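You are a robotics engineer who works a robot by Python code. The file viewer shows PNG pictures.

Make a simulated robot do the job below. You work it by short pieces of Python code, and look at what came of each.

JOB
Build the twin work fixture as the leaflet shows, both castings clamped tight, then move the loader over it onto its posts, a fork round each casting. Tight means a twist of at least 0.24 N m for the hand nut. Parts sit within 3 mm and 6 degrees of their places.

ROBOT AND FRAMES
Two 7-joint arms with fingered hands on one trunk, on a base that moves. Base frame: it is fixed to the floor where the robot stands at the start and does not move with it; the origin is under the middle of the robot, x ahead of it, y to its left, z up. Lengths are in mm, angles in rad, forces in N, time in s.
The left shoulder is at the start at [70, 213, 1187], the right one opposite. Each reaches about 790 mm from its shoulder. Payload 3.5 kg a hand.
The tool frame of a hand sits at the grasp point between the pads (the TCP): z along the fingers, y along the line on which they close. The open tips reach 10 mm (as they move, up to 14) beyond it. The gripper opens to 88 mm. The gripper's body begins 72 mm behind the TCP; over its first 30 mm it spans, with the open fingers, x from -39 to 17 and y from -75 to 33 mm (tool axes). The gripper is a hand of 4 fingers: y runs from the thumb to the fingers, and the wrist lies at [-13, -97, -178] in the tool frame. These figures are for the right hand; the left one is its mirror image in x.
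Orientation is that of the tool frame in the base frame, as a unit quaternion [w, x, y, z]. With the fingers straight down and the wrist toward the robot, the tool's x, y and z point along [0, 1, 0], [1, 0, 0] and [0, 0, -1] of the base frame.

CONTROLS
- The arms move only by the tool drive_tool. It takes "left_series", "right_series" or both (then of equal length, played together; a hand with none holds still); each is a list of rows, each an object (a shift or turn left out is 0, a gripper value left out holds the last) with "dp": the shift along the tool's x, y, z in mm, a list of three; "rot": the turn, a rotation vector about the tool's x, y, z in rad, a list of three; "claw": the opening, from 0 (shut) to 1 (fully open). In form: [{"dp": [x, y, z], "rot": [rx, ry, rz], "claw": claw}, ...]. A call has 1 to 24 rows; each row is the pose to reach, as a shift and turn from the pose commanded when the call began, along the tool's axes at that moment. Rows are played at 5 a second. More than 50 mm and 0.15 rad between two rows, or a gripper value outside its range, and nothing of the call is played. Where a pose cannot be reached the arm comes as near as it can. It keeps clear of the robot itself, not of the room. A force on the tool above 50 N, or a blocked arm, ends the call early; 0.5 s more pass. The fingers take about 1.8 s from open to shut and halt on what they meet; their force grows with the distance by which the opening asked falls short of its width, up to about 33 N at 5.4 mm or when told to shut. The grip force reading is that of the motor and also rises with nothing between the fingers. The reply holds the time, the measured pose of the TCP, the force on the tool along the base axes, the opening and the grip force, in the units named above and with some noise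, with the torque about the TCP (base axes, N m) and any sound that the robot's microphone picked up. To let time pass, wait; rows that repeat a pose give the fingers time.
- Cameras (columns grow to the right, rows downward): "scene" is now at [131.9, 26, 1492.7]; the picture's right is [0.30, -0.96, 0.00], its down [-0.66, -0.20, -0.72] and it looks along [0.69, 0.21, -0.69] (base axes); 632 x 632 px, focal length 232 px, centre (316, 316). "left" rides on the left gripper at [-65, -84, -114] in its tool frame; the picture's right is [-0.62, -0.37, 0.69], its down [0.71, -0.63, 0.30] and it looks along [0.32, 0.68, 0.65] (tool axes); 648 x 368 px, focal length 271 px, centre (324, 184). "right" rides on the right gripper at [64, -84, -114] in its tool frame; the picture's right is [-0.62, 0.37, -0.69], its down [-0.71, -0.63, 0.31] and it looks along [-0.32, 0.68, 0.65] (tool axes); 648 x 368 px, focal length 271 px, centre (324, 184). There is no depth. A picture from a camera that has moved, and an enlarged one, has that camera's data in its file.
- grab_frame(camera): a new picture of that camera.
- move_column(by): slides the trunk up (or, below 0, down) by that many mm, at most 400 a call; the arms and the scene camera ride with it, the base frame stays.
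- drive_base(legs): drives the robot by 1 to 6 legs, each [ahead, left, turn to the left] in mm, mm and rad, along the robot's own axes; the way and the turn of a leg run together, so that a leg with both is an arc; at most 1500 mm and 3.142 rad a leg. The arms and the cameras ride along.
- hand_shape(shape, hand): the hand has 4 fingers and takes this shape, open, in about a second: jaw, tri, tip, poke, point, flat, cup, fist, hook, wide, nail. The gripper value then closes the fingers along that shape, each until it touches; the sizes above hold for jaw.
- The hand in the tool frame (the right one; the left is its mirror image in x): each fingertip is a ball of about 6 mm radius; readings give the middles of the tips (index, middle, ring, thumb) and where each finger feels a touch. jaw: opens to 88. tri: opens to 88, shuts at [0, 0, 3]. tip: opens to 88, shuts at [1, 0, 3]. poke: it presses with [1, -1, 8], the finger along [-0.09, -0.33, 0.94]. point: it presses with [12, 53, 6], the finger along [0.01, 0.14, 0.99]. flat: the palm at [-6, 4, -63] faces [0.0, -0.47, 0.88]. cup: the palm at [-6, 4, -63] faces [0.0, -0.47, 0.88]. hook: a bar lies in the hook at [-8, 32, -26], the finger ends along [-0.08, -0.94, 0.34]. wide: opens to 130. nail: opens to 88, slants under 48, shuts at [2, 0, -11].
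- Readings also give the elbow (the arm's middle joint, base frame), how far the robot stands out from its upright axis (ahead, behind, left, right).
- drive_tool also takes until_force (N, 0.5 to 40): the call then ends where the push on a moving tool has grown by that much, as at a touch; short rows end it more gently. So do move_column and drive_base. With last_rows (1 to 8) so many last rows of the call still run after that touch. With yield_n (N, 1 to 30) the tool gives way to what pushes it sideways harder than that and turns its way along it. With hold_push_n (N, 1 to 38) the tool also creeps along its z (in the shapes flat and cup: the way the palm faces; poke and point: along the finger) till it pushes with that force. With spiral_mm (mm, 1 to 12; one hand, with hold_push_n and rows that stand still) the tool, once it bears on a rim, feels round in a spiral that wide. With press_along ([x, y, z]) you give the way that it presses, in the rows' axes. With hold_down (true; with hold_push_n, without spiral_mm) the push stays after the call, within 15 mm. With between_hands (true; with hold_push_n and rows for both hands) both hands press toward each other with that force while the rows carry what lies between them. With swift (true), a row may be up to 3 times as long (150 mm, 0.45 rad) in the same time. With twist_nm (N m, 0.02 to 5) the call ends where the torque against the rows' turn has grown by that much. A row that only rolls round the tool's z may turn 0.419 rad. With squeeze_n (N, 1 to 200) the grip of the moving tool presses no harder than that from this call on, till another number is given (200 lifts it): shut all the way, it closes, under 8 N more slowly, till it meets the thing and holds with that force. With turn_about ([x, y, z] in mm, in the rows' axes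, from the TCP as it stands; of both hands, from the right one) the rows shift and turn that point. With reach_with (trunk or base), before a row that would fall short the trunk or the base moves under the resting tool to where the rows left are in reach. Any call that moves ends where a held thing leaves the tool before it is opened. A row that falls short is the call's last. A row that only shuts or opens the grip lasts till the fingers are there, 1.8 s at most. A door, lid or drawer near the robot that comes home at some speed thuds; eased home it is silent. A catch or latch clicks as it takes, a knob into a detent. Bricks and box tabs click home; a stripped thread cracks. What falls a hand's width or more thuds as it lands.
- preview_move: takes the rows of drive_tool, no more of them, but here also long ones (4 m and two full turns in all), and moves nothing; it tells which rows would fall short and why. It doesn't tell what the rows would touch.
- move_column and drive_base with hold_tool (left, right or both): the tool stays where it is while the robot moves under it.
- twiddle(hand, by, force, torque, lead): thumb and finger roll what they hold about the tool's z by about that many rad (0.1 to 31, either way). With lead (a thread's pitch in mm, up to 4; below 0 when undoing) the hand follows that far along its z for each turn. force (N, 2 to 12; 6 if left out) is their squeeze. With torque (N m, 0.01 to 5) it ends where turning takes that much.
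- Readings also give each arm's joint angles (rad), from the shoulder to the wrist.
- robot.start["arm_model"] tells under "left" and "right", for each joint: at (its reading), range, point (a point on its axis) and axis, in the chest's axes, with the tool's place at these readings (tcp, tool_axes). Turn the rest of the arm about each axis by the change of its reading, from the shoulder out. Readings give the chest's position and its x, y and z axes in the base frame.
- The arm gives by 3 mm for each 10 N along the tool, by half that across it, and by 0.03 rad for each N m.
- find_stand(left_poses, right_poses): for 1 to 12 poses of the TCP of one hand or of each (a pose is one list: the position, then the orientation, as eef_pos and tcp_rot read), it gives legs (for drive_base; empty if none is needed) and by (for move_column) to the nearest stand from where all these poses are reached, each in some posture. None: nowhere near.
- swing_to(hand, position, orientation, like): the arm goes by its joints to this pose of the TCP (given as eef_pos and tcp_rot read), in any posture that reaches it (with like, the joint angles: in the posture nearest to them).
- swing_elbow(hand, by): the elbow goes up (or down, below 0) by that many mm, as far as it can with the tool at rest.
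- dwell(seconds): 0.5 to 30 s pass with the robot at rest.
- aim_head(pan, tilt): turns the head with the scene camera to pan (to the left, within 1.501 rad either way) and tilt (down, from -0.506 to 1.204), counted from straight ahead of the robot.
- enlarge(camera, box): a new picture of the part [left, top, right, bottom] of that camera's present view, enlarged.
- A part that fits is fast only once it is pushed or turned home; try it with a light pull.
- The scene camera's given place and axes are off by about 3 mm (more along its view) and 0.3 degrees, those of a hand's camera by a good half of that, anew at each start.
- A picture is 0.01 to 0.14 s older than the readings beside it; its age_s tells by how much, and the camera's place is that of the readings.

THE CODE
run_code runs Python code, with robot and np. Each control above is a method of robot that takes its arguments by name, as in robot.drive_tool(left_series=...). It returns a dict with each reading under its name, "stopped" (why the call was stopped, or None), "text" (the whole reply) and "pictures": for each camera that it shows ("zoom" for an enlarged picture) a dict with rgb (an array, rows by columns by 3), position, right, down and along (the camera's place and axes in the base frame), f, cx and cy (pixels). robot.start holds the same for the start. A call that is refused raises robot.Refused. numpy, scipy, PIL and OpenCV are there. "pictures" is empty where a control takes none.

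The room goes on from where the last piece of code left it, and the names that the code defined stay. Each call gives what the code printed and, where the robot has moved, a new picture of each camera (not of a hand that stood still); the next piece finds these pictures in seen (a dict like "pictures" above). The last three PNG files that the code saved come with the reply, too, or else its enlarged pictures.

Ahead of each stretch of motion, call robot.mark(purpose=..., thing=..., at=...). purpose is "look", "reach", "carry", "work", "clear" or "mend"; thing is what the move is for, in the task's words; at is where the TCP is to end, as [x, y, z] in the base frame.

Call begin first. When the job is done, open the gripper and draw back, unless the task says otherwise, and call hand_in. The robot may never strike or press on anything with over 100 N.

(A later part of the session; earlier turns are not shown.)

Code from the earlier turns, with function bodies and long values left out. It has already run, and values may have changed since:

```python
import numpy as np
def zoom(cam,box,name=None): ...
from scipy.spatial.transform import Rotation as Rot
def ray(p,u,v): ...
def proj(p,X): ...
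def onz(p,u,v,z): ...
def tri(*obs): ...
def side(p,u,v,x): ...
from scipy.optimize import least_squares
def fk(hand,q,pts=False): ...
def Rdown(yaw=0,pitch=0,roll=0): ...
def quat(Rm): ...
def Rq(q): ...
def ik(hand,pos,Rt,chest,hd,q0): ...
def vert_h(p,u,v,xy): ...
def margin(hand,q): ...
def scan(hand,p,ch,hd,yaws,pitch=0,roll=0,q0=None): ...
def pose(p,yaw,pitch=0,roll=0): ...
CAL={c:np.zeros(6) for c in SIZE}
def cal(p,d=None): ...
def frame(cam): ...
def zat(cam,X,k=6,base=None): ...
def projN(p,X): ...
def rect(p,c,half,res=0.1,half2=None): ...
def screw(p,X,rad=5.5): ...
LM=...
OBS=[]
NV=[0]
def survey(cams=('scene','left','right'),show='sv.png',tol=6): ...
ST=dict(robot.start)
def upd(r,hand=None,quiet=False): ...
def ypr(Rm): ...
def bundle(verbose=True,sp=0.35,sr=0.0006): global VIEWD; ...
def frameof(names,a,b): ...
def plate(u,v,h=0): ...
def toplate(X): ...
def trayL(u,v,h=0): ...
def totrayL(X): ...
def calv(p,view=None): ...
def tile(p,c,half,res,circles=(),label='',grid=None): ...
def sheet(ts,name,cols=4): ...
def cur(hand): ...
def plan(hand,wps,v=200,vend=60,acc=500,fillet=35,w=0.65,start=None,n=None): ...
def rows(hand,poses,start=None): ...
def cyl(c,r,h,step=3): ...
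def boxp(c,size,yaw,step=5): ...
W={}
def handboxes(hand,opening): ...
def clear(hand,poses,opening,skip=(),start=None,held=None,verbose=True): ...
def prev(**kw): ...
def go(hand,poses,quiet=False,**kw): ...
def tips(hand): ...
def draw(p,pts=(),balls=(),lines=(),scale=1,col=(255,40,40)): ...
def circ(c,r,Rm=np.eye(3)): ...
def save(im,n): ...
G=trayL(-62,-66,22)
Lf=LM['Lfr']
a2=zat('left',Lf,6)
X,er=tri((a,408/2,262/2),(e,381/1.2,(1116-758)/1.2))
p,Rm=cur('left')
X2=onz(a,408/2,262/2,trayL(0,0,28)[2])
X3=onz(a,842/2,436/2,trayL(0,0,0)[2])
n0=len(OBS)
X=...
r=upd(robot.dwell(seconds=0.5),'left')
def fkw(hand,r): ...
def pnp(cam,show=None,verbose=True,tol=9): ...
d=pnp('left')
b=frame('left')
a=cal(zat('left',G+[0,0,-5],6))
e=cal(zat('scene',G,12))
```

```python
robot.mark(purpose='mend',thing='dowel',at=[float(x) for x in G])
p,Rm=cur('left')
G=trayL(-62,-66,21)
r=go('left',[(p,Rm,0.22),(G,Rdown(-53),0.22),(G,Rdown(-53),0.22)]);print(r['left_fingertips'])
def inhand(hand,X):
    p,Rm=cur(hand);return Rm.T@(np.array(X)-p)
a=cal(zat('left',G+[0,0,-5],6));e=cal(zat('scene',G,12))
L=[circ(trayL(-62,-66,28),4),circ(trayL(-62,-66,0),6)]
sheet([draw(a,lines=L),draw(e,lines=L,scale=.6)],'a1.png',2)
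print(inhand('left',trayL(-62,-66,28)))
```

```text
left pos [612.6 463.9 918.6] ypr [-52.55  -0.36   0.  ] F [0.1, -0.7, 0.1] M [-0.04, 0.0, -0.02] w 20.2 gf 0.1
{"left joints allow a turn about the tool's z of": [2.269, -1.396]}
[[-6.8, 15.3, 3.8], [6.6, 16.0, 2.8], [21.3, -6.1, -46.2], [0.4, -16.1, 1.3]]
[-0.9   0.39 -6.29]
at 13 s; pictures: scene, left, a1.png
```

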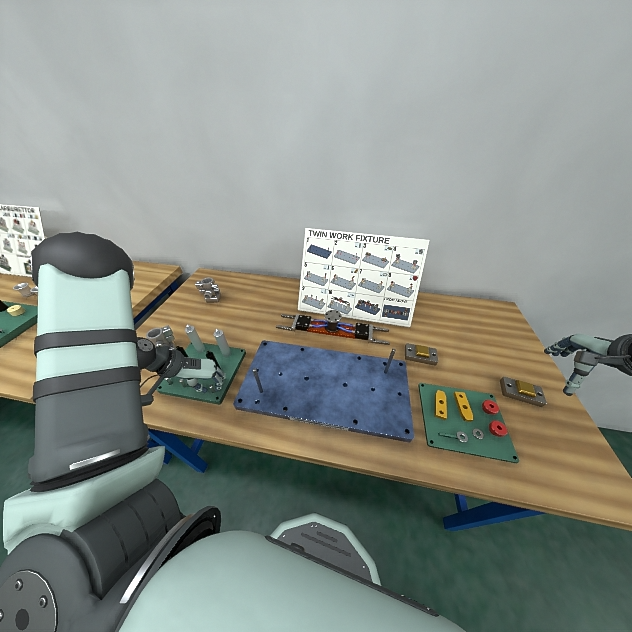

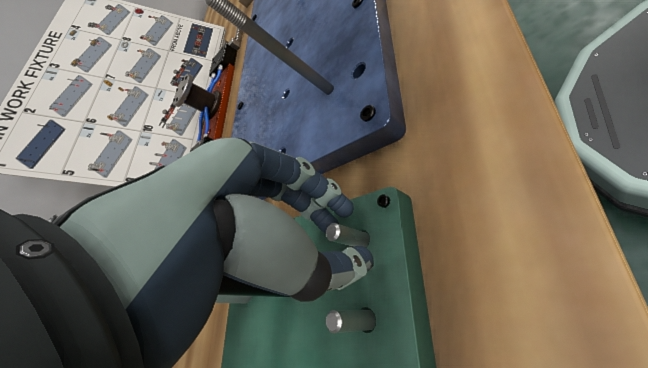

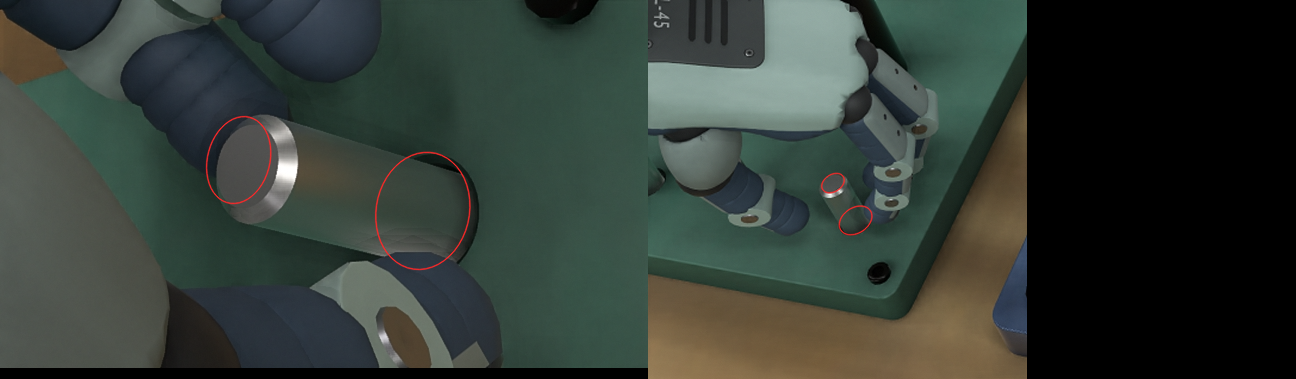

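```python
def truepose(hand,d):
    """TCP pose as the landmarks give it"""
    b=frame(hand);q0=cal(b);q1=cal(b,CAL[hand]+d)
    M0=np.array([q0['right'],q0['down'],q0['along']]).T;M1=np.array([q1['right'],q1['down'],q1['along']]).T
    dR=M1@M0.T;p,Rm=cur(hand)
    return q1['position']+dR@(p-q0['position']),dR@Rm
d=pnp('left',show='sv.png');p1,R1=truepose('left',d);print(p1,ypr(R1),cur('left')[0],fkw('left',ST)[0],ypr(fkw('left',ST)[1]))
print(R1.T@(trayL(-62,-66,28)-p1))
b=frame('left');p,Rm=cur('left');print(Rm.T@(b['position']-p),Rm.T@b['along'],b['age_s'])
for k in ('left','right'):
    b0=robot.start['pictures'][k];R0=Rq(robot.start[k+'_tcp_rot']);print(R0.T@(b0['position']-robot.start[k+'_eef_pos']),R0.T@b0['along']*1000,R0.T@b0['right']*1000)
print(Rm.T@b['along']*1000,Rm.T@b['right']*1000)
```

```text
['bml', 'bmr', 'fl', 'Lfr'] [-0.03 -0.59  1.54] [-0.91 -1.43 -0.87] res [ 0.9 -2.6 -0.8  1.2  0.1 -0.2 -0.1  0.7]
[613.7  462.97 917.89] [-52.46  -0.32   0.04] [612.6 463.9 918.6] [609.51 462.12 920.47] [-52.57  -0.37   0.16]
[-1.2  -1.02 -6.99]
[ -67.37  -84.94 -113.07] [0.32 0.68 0.65] 0.033
[ -63.56  -83.46 -111.19] [325.23 683.43 653.67] [-619.02 -368.62  693.4 ]
[  64.84  -84.36 -114.07] [-324.18  684.02  653.49] [-620.08  368.02 -692.84]
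[323.78 683.09 654.7 ] [-619.16 -370.21  692.54]
at 13 s; pictures: sv.png
```

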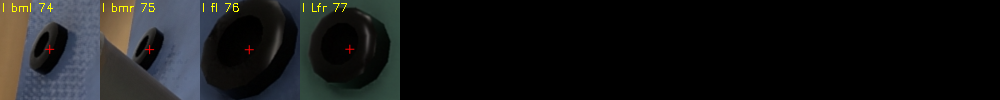

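```python
n0=len(OBS);survey(cams=('left',),show=None);OBS[n0:]=[o for o in OBS[n0:] if o['n']!='bmr']
bundle()
print(np.linalg.norm(LM['fl']-LM['fr']),np.linalg.norm(LM['fl']-LM['bl']))
a=cal(zat('left',G+[0,0,-5],6));e=cal(zat('scene',G,12));tl=tips('left')
L=[circ(trayL(-62,-66,28),4),circ(trayL(-62,-66,0),6)]
sheet([draw(a,lines=L),draw(e,lines=L,scale=.6)],'a1.png',2)
print(trayL(-62,-66,28))
```

```text
scene [-1.82  2.91 -1.81] [-0.1   0.   -0.15] +- [0.91 1.32 1.22]
left [-2.29  0.61  0.57] [-0.06 -0.01 -0.06] +- [1.14 0.75 1.14]
right [-1.85  0.42 -2.81] [-0.08 -0.1  -0.15] +- [1.21 0.95 1.2 ]
z [901.91 897.85 887.73] [1.59 1.61 1.63] rms px 0.14562666145891573 rms mm 0.043703242568382324
worst [(2, 'bml', [-0.18, -0.07]), (11, 'Lbl', [0.13, 0.08]), (3, 'bmr', [0.01, -0.14]), (31, 'bl', [0.02, 0.12])]
views [[-0.14  0.08  0.02 -0.25 -0.27 -0.07]
 [-0.12  0.37 -0.32 -0.83 -0.19 -0.17]
 [-0.05  0.01 -0.06 -0.07 -0.05 -0.04]
 [ 0.17  0.27 -0.13 -0.14  0.01  0.23]
 [ 0.07  0.12  0.02 -0.11  0.07 -0.06]
 [-0.22 -0.16  0.37  0.03  0.06  0.06]]
428.0863032893278 196.03917740362067
[612.28 463.36 924.85]
at 13 s; pictures: a1.png
```

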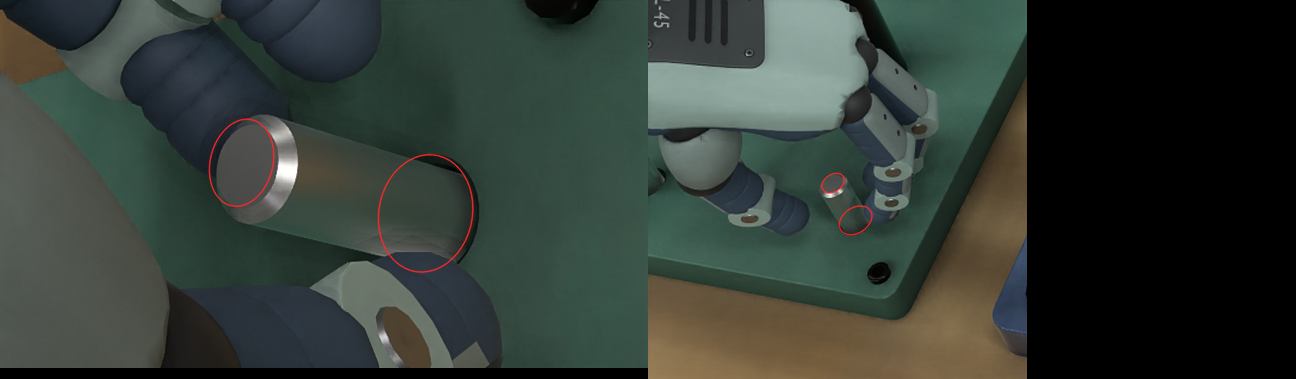

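```python
CT={'left':np.array([-64.5,-84.1,-113.8]),'right':np.array([64.5,-84.1,-113.8])}
def ortho(M): U,_,Vt=np.linalg.svd(M);return U@Vt
_r=np.array([-.6194,-.369,.693]);_a=np.array([.3242,.6835,.654])
CR={'left':ortho(np.array([_r,np.cross(_a,_r),_a]).T)}
_r=np.array([-.6194,.369,-.693]);_a=np.array([-.3242,.6835,.654]);CR['right']=ortho(np.array([_r,np.cross(_a,_r),_a]).T)
STAT={'left':[],'right':[]};_C={}
def cur(hand):
    key=(ST['clock'],tuple(ST[hand+'_eef_pos']))
    if hand not in _C or _C[hand][0]!=key:
        b=frame(hand);M=ortho(np.array([b['right'],b['down'],b['along']],float).T);Rm=M@CR[hand].T
        p=b['position']-Rm@CT[hand];_C[hand]=(key,p,Rm)
        STAT[hand].append(np.r_[Rm.T@(np.array(ST[hand+'_eef_pos'])-p),1000*Rot.from_matrix(Rm.T@Rq(ST[hand+'_tcp_rot'])).as_rotvec()])
    return _C[hand][1].copy(),_C[hand][2].copy()
print(cur('left')[0],inhand('left',trayL(-62,-66,28)),STAT)
G=trayL(-62,-66,21)
ps=[(G,Rdown(-53),None),(G,Rdown(-53),0.0),(G,Rdown(-53),0.0),(G,Rdown(-53),0.0)]
r=go('left',ps,squeeze_n=6);print(r['left_fingertips'],cur('left')[0],inhand('left',trayL(-62,-66,28)))
a=cal(zat('left',G+[0,0,-5],6));e=cal(zat('scene',G,12))
sheet([draw(a,lines=L),draw(e,lines=L,scale=.6)],'a1.png',2)
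```

```text
[609.71 462.86 917.78] [ 2.34  1.1  -7.08] {'left': [array([ 2.93,  0.92, -0.83, -1.06,  0.03, -0.65])], 'right': []}
left pos [615.3 463.8 919.4] ypr [-53.17  -0.11   0.4 ] F [1.0, -0.6, 0.3] M [0.01, -0.01, 0.01] w 1.0 gf 5.8
{'left_mean force': [0.18, -0.1, 0.27], 'left_touch': [[-5.0, 3.5, 3.6], [3.1, 2.9, 6.0], None, [0.0, -4.4, 2.9]], 'right_mean force': [0.14, -0.15, -0.21], "left joints allow a turn about the tool's z of": [2.269, -1.396]}
[[-6.5, 6.0, 2.7], [7.0, 5.2, 4.1], [20.2, -5.9, -51.4], [0.5, -9.2, 3.3]] [612.51 463.21 916.88] [-0.02 -0.29 -7.97]
at 15 s; pictures: scene, left, a1.png
```

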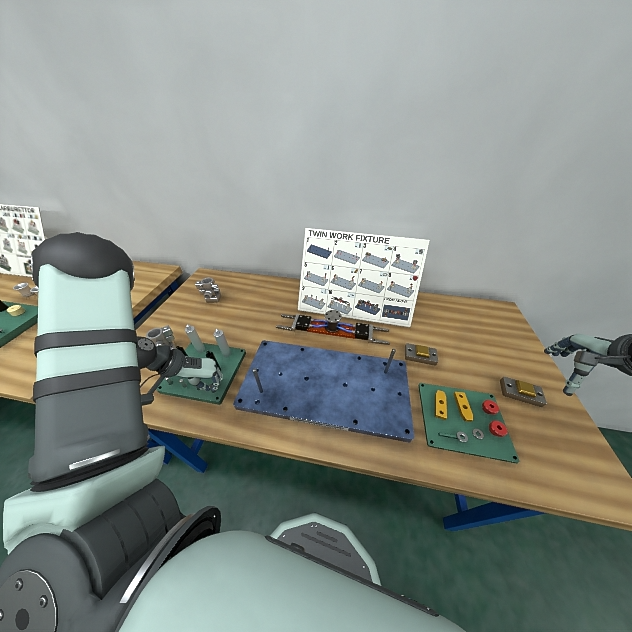

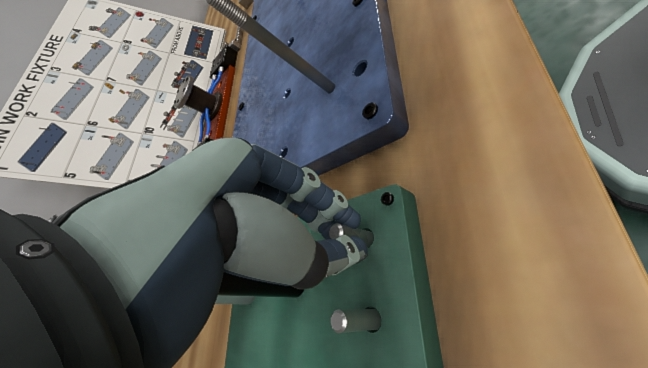

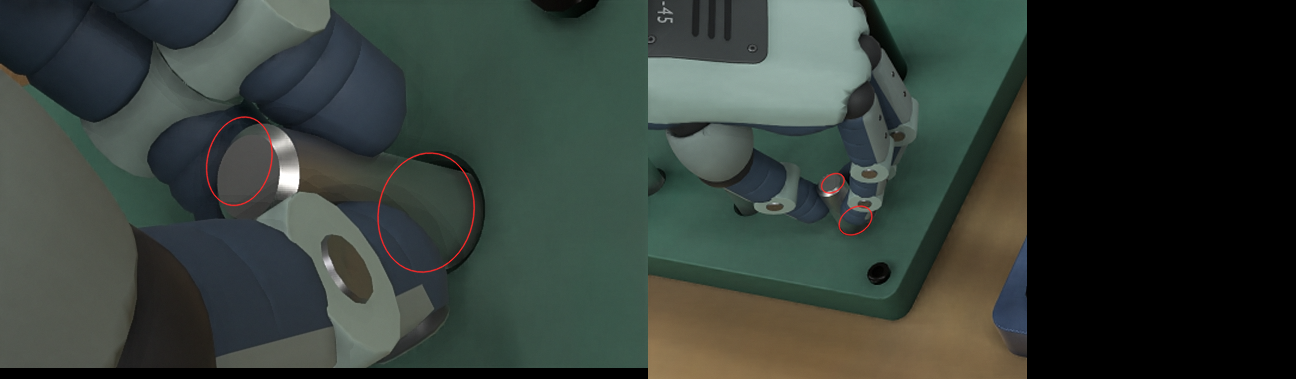

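```python
p,Rm=cur('left');X=plate(0,132,44)
ps=plan('left',[(p+[0,0,45],Rm),(np.array([670,400,1000]),Rdown(-65)),(X+[0,0,35],Rdown(-80)),(X,Rdown(-80))],fillet=20)
print(len(ps));clear('left',ps,12,skip=['d3'],held=([-6,-6,0],[6,6,38]));prev(left=ps)
print([np.round(a[0]-p,1).tolist() for a in ps[:4]])
```

```text
10
clearance (mm,row,box) {'studL': (21.1, 6, 1), 'b2': (15.8, 2, 1), 'd2': (11.8, 1, 0)}
preview: every row is in reach
left fingertips at the last pose, as now bent (base frame): [[710.0, 301.0, 944.0], [724.0, 304.0, 943.0], [736.0, 318.0, 999.0], [714.0, 317.0, 944.0]]
[[0.0, 0.0, 15.4], [3.6, -4.0, 43.2], [23.2, -25.6, 60.4], [45.5, -50.0, 75.1]]
at 15 s; pictures: scene
```

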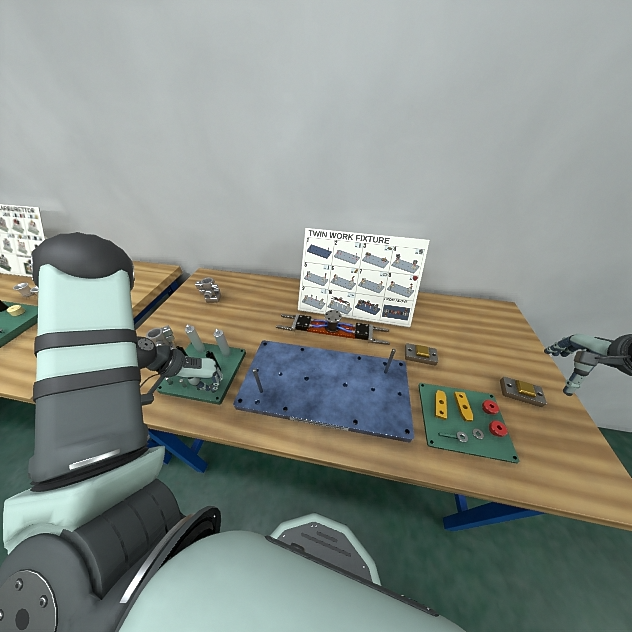

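```python
def lift(hand,steps=(5,13,24),start=None):
    p,Rm=start or cur(hand);return [(p+[0,0,s],Rm,None) for s in steps]
def chain(hand,pre,wps,**kw): return pre+plan(hand,wps,start=pre[-1][:2],**kw)
def mark(purpose,thing,at): robot.mark(purpose=purpose,thing=thing,at=[round(float(x),1) for x in at])
ps=chain('left',lift('left'),[(p+[0,0,55],Rm),(np.array([675,400,1005]),Rdown(-65)),(X+[0,0,35],Rdown(-80)),(X,Rdown(-80))],fillet=20)
clear('left',ps,12,skip=['d3'],held=([-6,-6,0],[6,6,38]))
mark('carry','dowel',plate(0,132,18))
r=go('left',ps);del W['d3'];print(r['left_fingertips'],cur('left')[0],X)
H=plate(0,132);p,Rm=cur('left')
a=cal(zat('left',p+[0,0,-20],5));e=cal(zat('scene',p+[0,0,-20],12))
L=[circ(H,6.5),circ(p+Rm@[0,0,-8],4),circ(p+Rm@[0,0,32],5)]
sheet([draw(a,lines=L,scale=2),draw(e,lines=L,scale=1.2)],'a1.png',1)
```

```text
clearance (mm,row,box) {'studL': (24.4, 9, 1), 'b2': (16.1, 4, 1), 'd2': (11.8, 1, 0)}
left pos [714.8 309.8 946. ] ypr [-79.79   0.21  -0.25] F [0.2, 0.0, -0.3] M [-0.02, 0.0, 0.0] w 0.7 gf 5.6
{'left_touch': [[-4.5, 4.0, 4.4], [2.6, 3.1, 4.0], None, [-0.2, -3.8, 3.1]], "left joints allow a turn about the tool's z of": [2.094, -1.396]}
[[-8.2, 6.0, 3.6], [7.0, 4.2, 3.9], [21.5, -4.1, -55.6], [-0.8, -10.1, 1.4]] [713.56 308.84 945.32] [713.34 307.09 944.91]
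at 18 s; pictures: scene, left, a1.png
```

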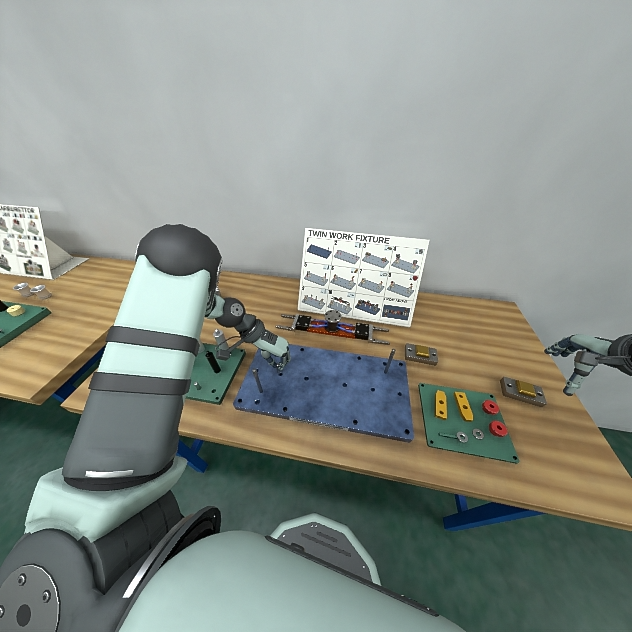

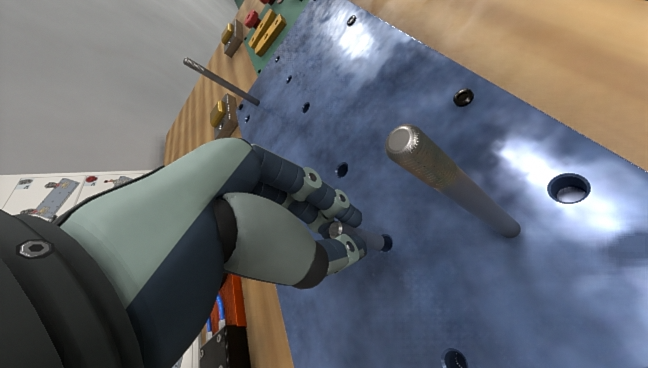

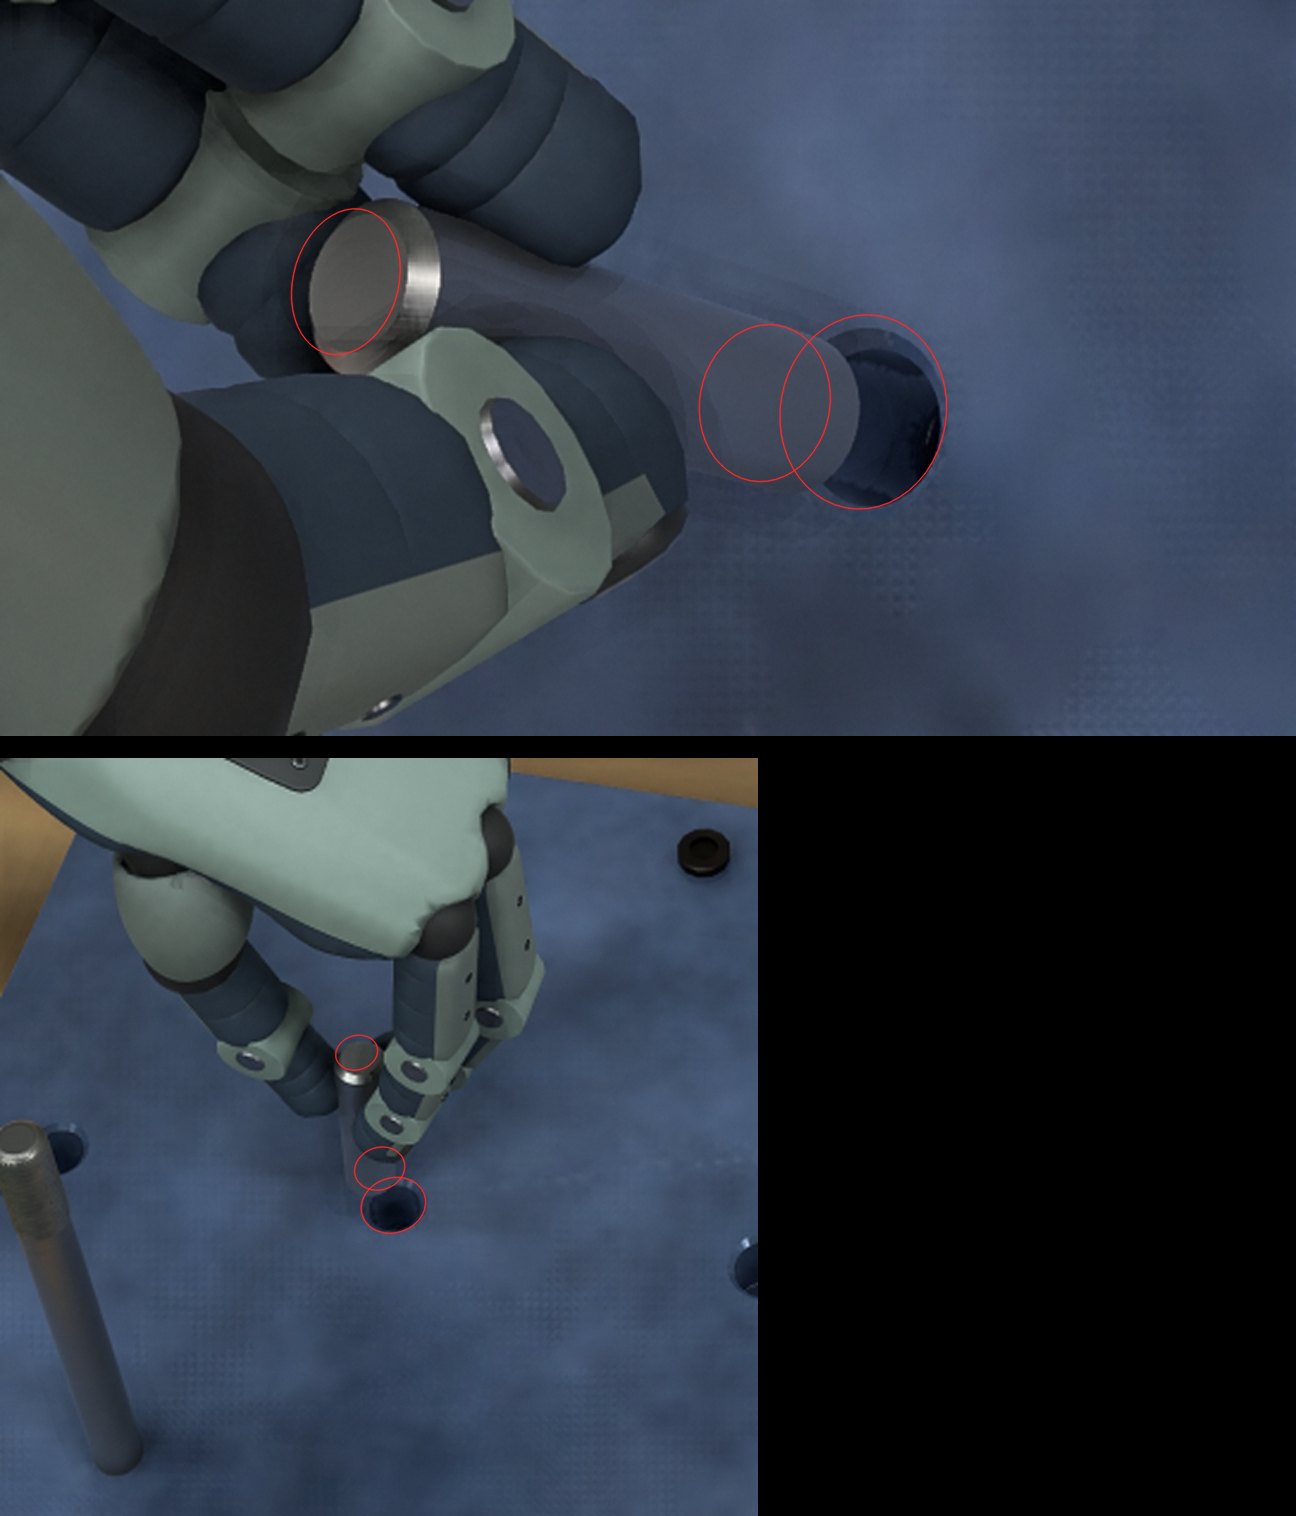

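```python
n0=len(OBS);survey(cams=('left','scene'));bundle()
def recal(p,view): 
    q=dict(p);return q
vs=NV[0];vl=NV[0]-1
a=calv(zat('left',p+[0,0,-20],5),vl);e=calv(zat('scene',p+[0,0,-20],12),vs)
Xb,er=tri((a,792/2,413/2),(e,370/1.2,(1168-758)/1.2));Xt,er2=tri((a,361/2,287/2),(e,358/1.2,(1056-758)/1.2))
H=plate(0,132);print(Xb-H,er,Xt-H,er2,inhand('left',Xb),inhand('left',Xt))
def enh(im,lo=1,hi=99):
    a_,b_=np.percentile(im,[lo,hi]);return np.clip((im.astype(float)-a_)*255/(b_-a_),0,255).astype(np.uint8)
L=[circ(H,6.5),circ(Xt,3.8),circ(Xb,5)]
sheet([enh(draw(a,lines=L,scale=2)[150:600,250:1000]),enh(draw(e,lines=L,scale=2)[400:850,450:850])],'a1.png',2)
```

```text
scene [-2.32  2.72 -1.49] [-0.09  0.03 -0.18] +- [0.73 1.29 1.18]
left [-2.59  0.76  1.04] [-0.04  0.01 -0.09] +- [1.13 0.66 1.09]
right [-2.08 -0.12 -2.8 ] [-0.09 -0.06 -0.17] +- [1.2  0.85 1.15]
z [901.81 897.7  888.12] [1.59 1.6  1.61] rms px 0.16653360570144876 rms mm 0.04725267636252238
worst [(78, 'fmr', [-0.18, -0.03]), (2, 'bml', [-0.18, -0.03]), (11, 'Lbl', [0.12, 0.06]), (31, 'bl', [0.01, 0.13])]
views [[-0.05  0.02 -0.05 -0.06 -0.   -0.05]
 [ 0.23  0.4  -0.25 -0.18 -0.1   0.26]
 [ 0.12  0.13  0.03 -0.11  0.12 -0.07]
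 [-0.16 -0.05  0.21  0.02 -0.04  0.03]
 [-0.21 -0.14  0.13  0.04  0.23 -0.05]
 [-0.03 -0.01 -0.09 -0.01 -0.12 -0.01]]
[-1.68  3.28 13.35] [0.66, 0.66] [-0.17  1.72 51.41] [0.23, 0.23] [-1.14 -2.04 31.15] [-0.02 -0.12 -6.91]
at 18 s; pictures: sv.png, a1.png
```

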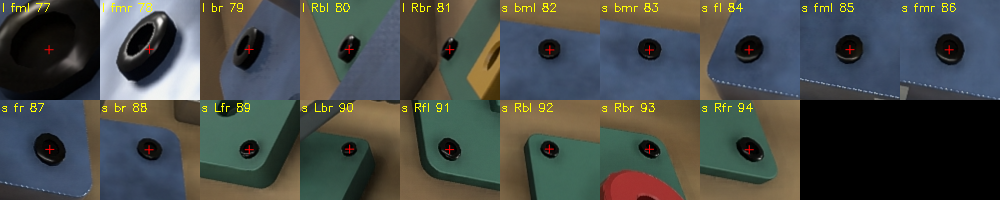

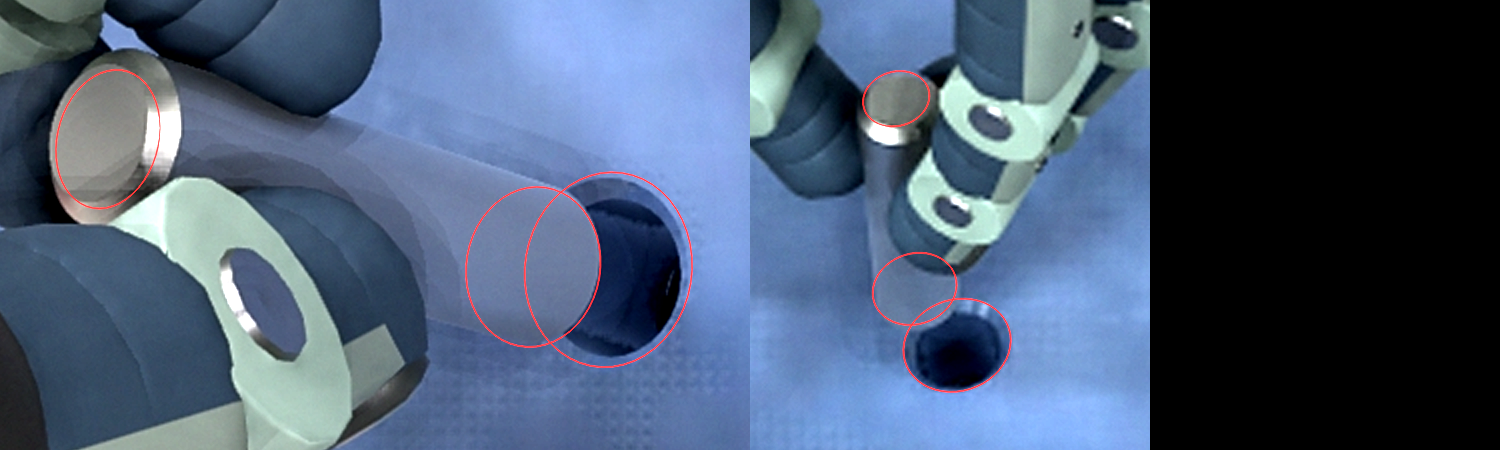

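```python
def align(hand,Xb,Xt,H,k=1.0):
    """hand pose that stands the axis Xb->Xt upright with Xb at H"""
    p,Rm=cur(hand);ax=(Xt-Xb)/np.linalg.norm(Xt-Xb);v=np.cross(ax,[0,0,1]);dR=Rot.from_rotvec(k*v).as_matrix()
    return np.array(H)+dR@(p-Xb),dR@Rm
Xb=H+[-1.5,3.2,12.6]
p1,R1=align('left',Xb,Xt,H,0.8);print(p1-H,ypr(R1))
ps=[(p1+[0,0,h],R1,None) for h in (9,5,2,-1,-4,-8,-12,-15,-18,-21)]
mark('work','dowel',p1+[0,0,-16])
r=go('left',ps,until_force=5);print(r['text'][:0],r['left_fingertips'],cur('left')[0]-p1)
p,Rm=cur('left')
a=cal(zat('left',p+[0,0,-8],5));e=cal(zat('scene',p+[0,0,-8],12))
L=[circ(H,6.5),circ(p+Rm@[0,0,-7],3.8)]
sheet([draw(a,lines=L),draw(e,lines=L,scale=.6)],'a1.png',2)
```

```text
[ 0.49 -0.64 31.96] [-79.84   2.17   1.11]
left pos [716.  306.2 917.4] ypr [-79.92   2.17   1.07] F [-0.7, 2.5, 1.7] M [0.01, 0.02, 0.0] w 1.9 gf 6.3
STOPPED: stopped in row 10 (left hand): the force on the tool changed by as much as was asked; the commanded pose now lies on the row's line, as far along as the tool got
{'left_touch': [[-5.3, 3.4, 3.2], [3.2, 1.8, 3.2], None, [-0.1, -4.3, 2.2]], "left joints allow a turn about the tool's z of": [2.094, -1.571], 'stopped in row 10 (left hand)': "the force on the tool changed by as much as was asked; the commanded pose now lies on the row's line, as far along as the tool got"}
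 [[-8.2, 6.0, 3.6], [7.0, 4.2, 3.9], [21.5, -4.1, -55.6], [-0.8, -10.1, 1.4]] [  2.47  -0.09 -15.14]
at 20 s; pictures: scene, left, a1.png
```

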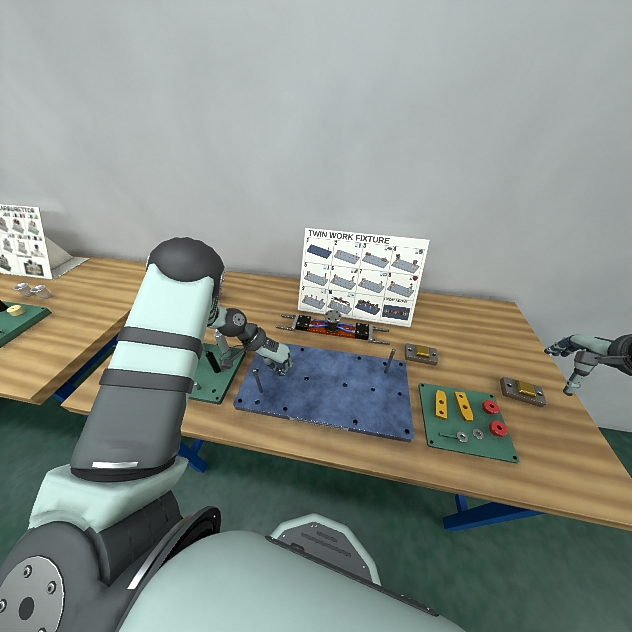

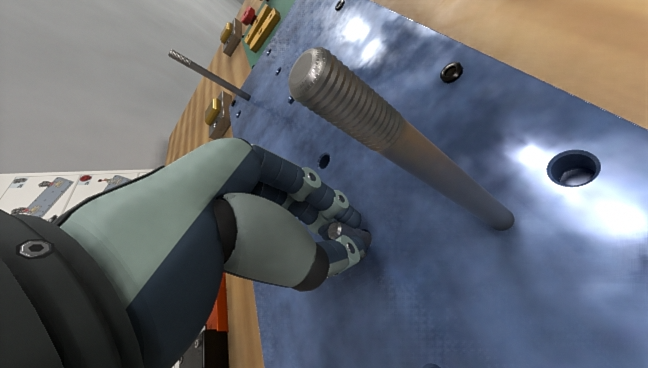

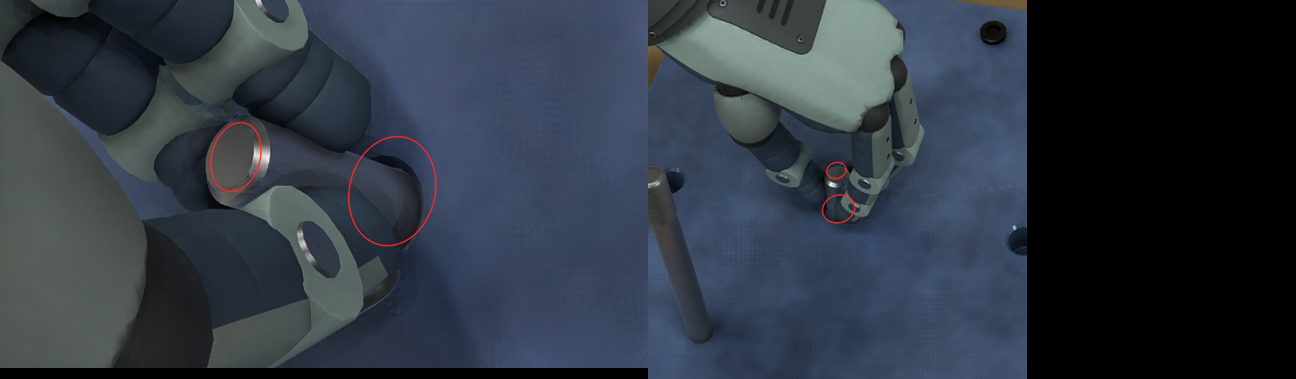

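```python
p,Rm=cur('left')
W['dLi']=cyl(plate(0,132),5,24)
G=trayL(-62,-22,21)
pre=[(p,Rm,0.22),(p+[0,0,8],Rm,0.22),(p+[0,0,25],Rm,0.25)]
ps=chain('left',pre,[(p+[0,0,60],Rm),(np.array([670,405,1020]),Rdown(-50)),(G+[-5,-5,85],Rdown(-16)),(G+[0,0,16],Rdown(-13))],fillet=25)
print(len(ps));clear('left',ps,24,skip=['dLi'])
st=ps[-1][:2];clear('left',plan('left',[(G,None)],start=st),24,start=st,skip=['d2'])
rr=robot.preview_move(left_series=rows('left',ps));print(rr['text'].split('\n')[0])
```

```text
17
clearance (mm,row,box) {'b2': (10.8, 12, 0), 'd1': (4.3, 17, 0), 'd2': (0.6, 17, 0)}
clearance (mm,row,box) {'b2': (22.5, 2, 1), 'd1': (4.3, 2, 0)}
every row is in reach
at 20 s; pictures: scene
```

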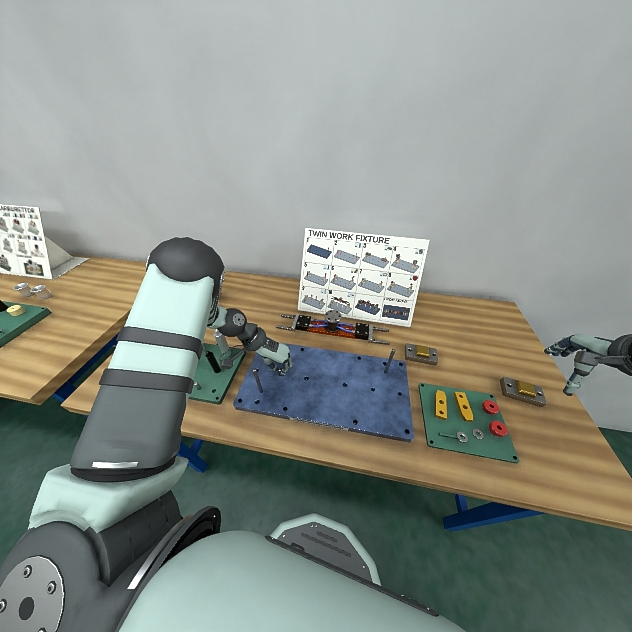

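```python
def handboxes(hand,opening):
    h=opening/2;sh=ST[hand+'_shape']
    xl={'tri':-15,'tip':-8,'nail':-8}.get(sh,-31)
    B=[([xl,-h-13,-20],[15 if sh=='tri' else 12,h+15,9]),([-39 if sh in('jaw','wide') else -31,-max(40,h+15),-72],[20,max(36,h+22),-20]),([-39,-75,-102],[20,35,-72]),([-50,-135,-190],[25,0,-102]),([20,-105,-140],[84,-62,-98])]
    B=[(np.array(a,float),np.array(b,float)) for a,b in B]
    if hand=='left': B=[(np.array([-b[0],a[1],a[2]]),np.array([-a[0],b[1],b[2]])) for a,b in B]
    return B
def prev(**kw):
    r=robot.preview_move(**{h+'_series':rows(h,ps) for h,ps in kw.items()});t=r['text'].split('\n')[0];print('preview:',t);return t.startswith('every row is in reach')
ps=chain('left',pre,[(p+[0,0,60],Rm),(np.array([665,405,1030]),Rdown(-50)),(G+[-5,-5,100],Rdown(-16)),(G+[0,0,18],Rdown(-13))],fillet=25)
clear('left',ps,24,skip=['dLi'])
mark('reach','dowel',G)
r=go('left',ps);print(cur('left')[0]-G,STAT['left'][-1])
p,Rm=cur('left')
a=cal(zat('left',G,5));e=cal(zat('scene',H+[0,0,10],12))
sheet([draw(a,lines=[circ(trayL(-62,-22,28),3.8),circ(trayL(-62,-22,0),6)]),draw(e,lines=[circ(H,6.5),circ(H+[0,0,24],3.8)],scale=.6)],'a1.png',2)
```

```text
clearance (mm,row,box) {'studL': (23.2, 1, 4), 'b2': (22.5, 17, 1), 'd1': (20.4, 17, 0), 'd2': (2.6, 17, 0)}
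left pos [607.1 507.1 934.6] ypr [-13.32   0.11  -0.23] F [-0.2, 0.2, -0.3] M [0.0, -0.01, -0.04] w 20.0 gf 0.0
{"left joints allow a turn about the tool's z of": [2.967, -4.712]}
[-1.36 -1.34 14.42] [ 1.53  0.72 -2.48  0.64  0.38  2.48]
at 25 s; pictures: scene, left, a1.png
```

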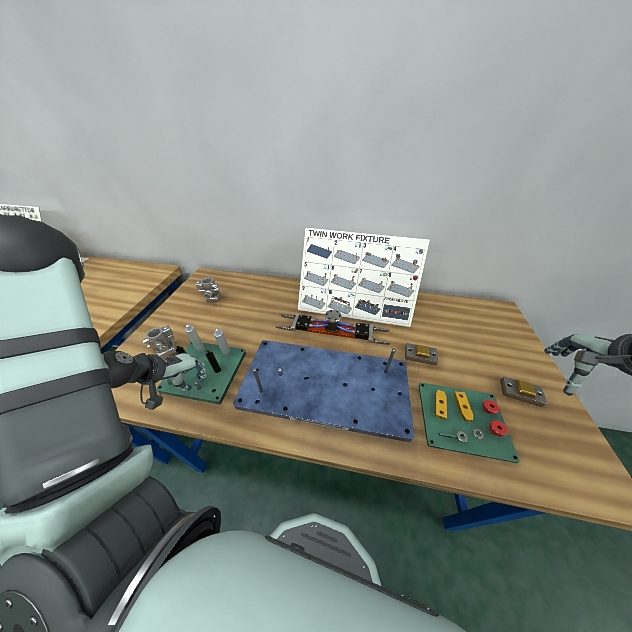

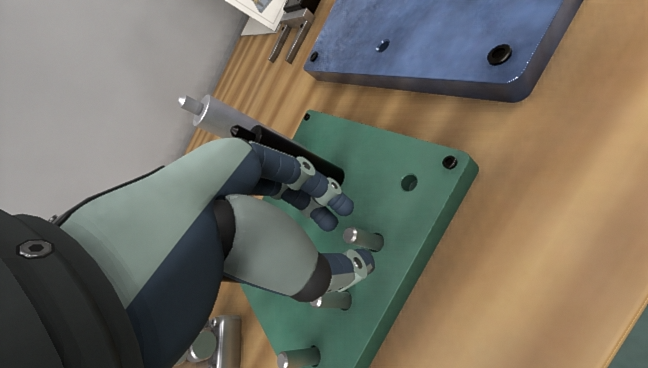

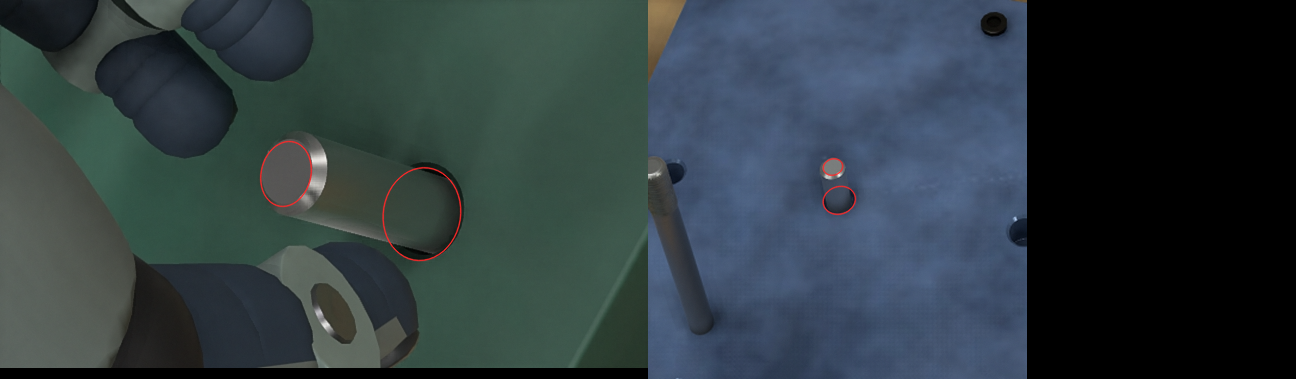

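```python
def pick_dowel(v,yaw,name):
    G=trayL(-62,v,21);mark('reach','dowel',G)
    ps=plan('left',[(G,Rdown(yaw))],v=100)+[(G,Rdown(yaw),0.0)]
    r=go('left',ps,squeeze_n=6);print(r['left_fingertips'],inhand('left',trayL(-62,v,28)))
    t=r.get('left_touch') or [None]*4
    ok=t[0] is not None and t[1] is not None and t[3] is not None
    if ok: W.pop(name,None)
    return ok
def look_dowel(H):
    global a,e
    p,Rm=cur('left')
    survey(cams=('left',),show=None);vl=NV[0];bundle(False)
    a=cal(zat('left',p+[0,0,-20],5),CAL['left']+VIEWD.get(vl,0));e=cal(zat('scene',p+[0,0,-20],12))
    L=[circ(H,6.5),circ(p+Rm@[0,0,-7],3.8),circ(p+Rm@[0,0,31.8],5)]
    sheet([enh(draw(a,lines=L,scale=2)[150:600,250:1000]),enh(draw(e,lines=L,scale=2)[400:850,450:850])],'a1.png',2)
    print('tcp-H',p-H,'view',VIEWD.get(vl))
if pick_dowel(-22,-13,'d2'):
    p,Rm=cur('left');H=plate(0,204);X=H+[0,0,42]
    ps=chain('left',lift('left'),[(p+[0,0,60],Rm),(np.array([650,430,1010]),Rdown(-25)),(X+[0,0,40],Rdown(-35)),(X,Rdown(-35))],fillet=20)
    c=clear('left',ps,12,held=([-6,-6,0],[6,6,34]))
    if min([x[0] for x in c.values()]+[99])>6 and prev(left=ps):
        mark('carry','dowel',plate(0,204,17));go('left',ps);look_dowel(H)
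```

```text
left pos [608.8 507.7 919.6] ypr [-12.82  -0.29   0.38] F [0.9, -0.3, -0.1] M [0.01, 0.01, 0.02] w 0.9 gf 4.5
{'left_touch': [[-4.2, 2.7, 4.2], [3.9, 2.6, 3.1], None, [1.0, -3.4, 3.4]], "left joints allow a turn about the tool's z of": [2.967, -4.712]}
[[-8.2, 4.4, 4.1], [6.5, 5.5, 2.3], [20.5, -4.7, -49.7], [1.6, -9.1, 2.2]] [-0.21 -0.61 -5.92]
clearance (mm,row,box) {'b2': (15.2, 6, 0), 'd1': (16.6, 1, 1)}
preview: every row is in reach
left pos [706.9 377.8 943.5] ypr [-35.08   0.2   -0.11] F [0.3, 0.0, 0.4] M [0.0, 0.01, 0.01] w 0.1 gf 5.1
{'left_touch': [[-4.6, 3.2, 4.0], [3.8, 3.3, 4.6], None, [1.2, -3.5, 3.1]], "left joints allow a turn about the tool's z of": [2.967, -0.873]}
tcp-H [ 1.11 -1.62 41.74] view [ 0.33  0.61 -0.06 -0.    0.    0.  ]
at 30 s; pictures: scene, left, a1.png
```

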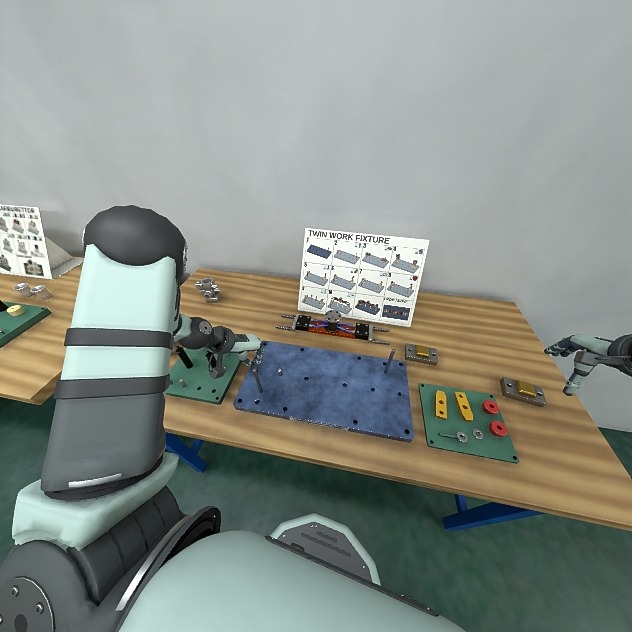

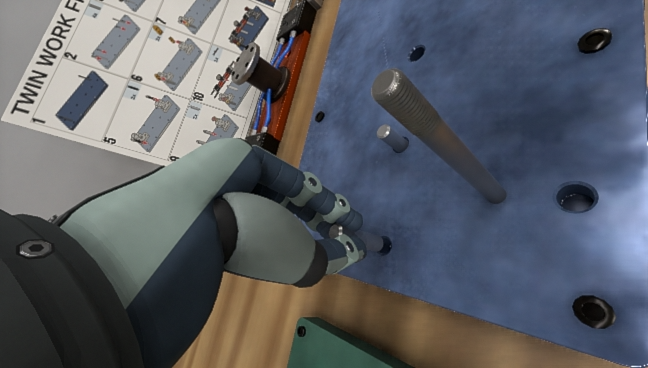

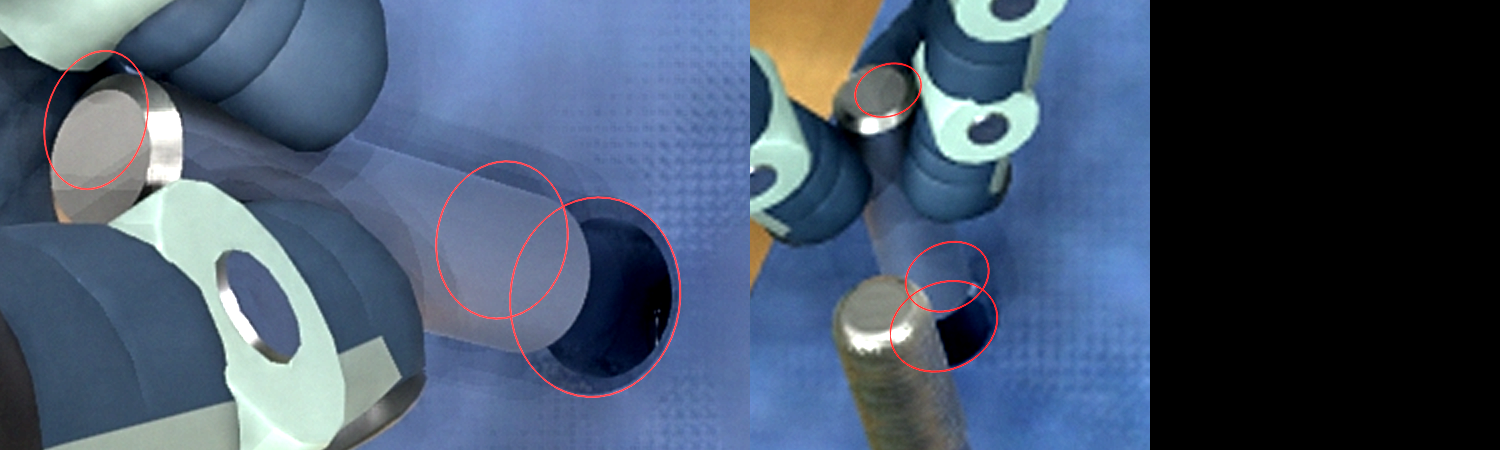

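```python
def ends(ht,hb,st,sb,H,length=38.8):
    A_=lambda u:(a,(u[0]+250)/2,(u[1]+150)/2);E_=lambda u:(e,(u[0]-750+450)/2,(u[1]+400)/2)
    def f(x):
        Xt,Xb=x[:3],x[3:];o=[]
        for X,u,w in ((Xt,A_(ht),1),(Xb,A_(hb),1),(Xt,st and E_(st),.6),(Xb,sb and E_(sb),.4)):
            if u: q=u[0];o+=list((proj(q,X)-u[1:])*((X-q['position'])@q['along'])/q['f']*w)
        l=inhand('left',Xt)
        return np.r_[o,2*(np.linalg.norm(Xt-Xb)-length),.15*l[0],.15*(l[2]+6),.1*inhand('left',Xb)[0]]
    p,Rm=cur('left');s=least_squares(f,np.r_[p+Rm@[0,0,-7],p+Rm@[0,0,32]]);Xt,Xb=s.x[:3],s.x[3:]
    print('top',Xt-H,'foot',Xb-H,'in hand',inhand('left',Xt),inhand('left',Xb),'res',s.fun.round(1));return Xb,Xt
Xb,Xt=ends((100,158),(524,272),(882,92),(930,284),H)
```

```text
top [ 1.59  0.21 47.03] foot [ 0.01 -0.16  8.27] in hand [ 1.76 -0.64 -5.29] [ 0.66 -1.88 33.46] res [ 0.  -0.1 -0.1  0.1 -0.2 -0.   0.2  0.2 -0.   0.3  0.1  0.1]
at 30 s; pictures: none, as the robot has not moved
```

```python
def insert_dowel(Xb,Xt,H):
    p1,R1=align('left',Xb,Xt,H,0.8)
    ps=[(p1+[0,0,h],R1,None) for h in (5,2,-1,-5,-10,-14,-16.5)]
    mark('work','dowel',p1+[0,0,-15])
    r=go('left',ps,until_force=6);dz=cur('left')[0]-p1;print('rel',dz);return dz[2]<-12.5
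def next_dowel(v,yaw,mids,skip):
    p,Rm=cur('left');G=trayL(-62,v,21)
    pre=[(p,Rm,0.22),(p+[0,0,10],Rm,0.22),(p+[0,0,28],Rm,0.25)]
    ps=chain('left',pre,[(p+[0,0,65],Rm)]+mids+[(G+[-5,-5,100],Rdown(yaw)),(G+[0,0,20],Rdown(yaw))],fillet=25,v=220)
    c=clear('left',ps,24,skip=skip)
    if min([x[0] for x in c.values()]+[99])>4 and prev(left=ps):
        mark('reach','dowel',G);go('left',ps);print(cur('left')[0]-G)
        a=cal(zat('left',G,5));e=cal(zat('scene',H+[0,0,10],12))
        sheet([draw(a,lines=[circ(trayL(-62,v,28),3.8),circ(trayL(-62,v,0),6)]),draw(e,lines=[circ(H,6.5),circ(H+[0,0,24],3.8)],scale=.6)],'a1.png',2)
if insert_dowel(Xb,Xt,H):
    W['dLo']=cyl(H,5,24)
    next_dowel(22,-50,[(np.array([650,450,1045]),Rdown(-42))],['dLo'])
```

```text
left pos [705.1 378.2 920.7] ypr [-35.09   1.31   1.52] F [0.4, 0.1, -0.2] M [0.0, -0.01, -0.02] w 0.1 gf 4.1
{'left_touch': [[-4.4, 3.1, 3.6], [3.7, 4.1, 4.1], None, [0.9, -4.0, 3.4]], "left joints allow a turn about the tool's z of": [2.967, -1.047]}
rel [ -0.5    0.58 -15.5 ]
clearance (mm,row,box) {'b1': (23.8, 14, 1), 'd0': (9.7, 14, 0), 'd1': (4.6, 14, 0)}
preview: every row is in reach
left pos [601.8 554.3 938.1] ypr [-50.38   0.28  -0.22] F [0.1, -0.2, 0.0] M [0.0, 0.01, -0.03] w 19.2 gf 0.1
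{"left joints allow a turn about the tool's z of": [2.269, -5.585]}
[-0.71  2.93 18.87]
at 36 s; pictures: scene, left, a1.png
```

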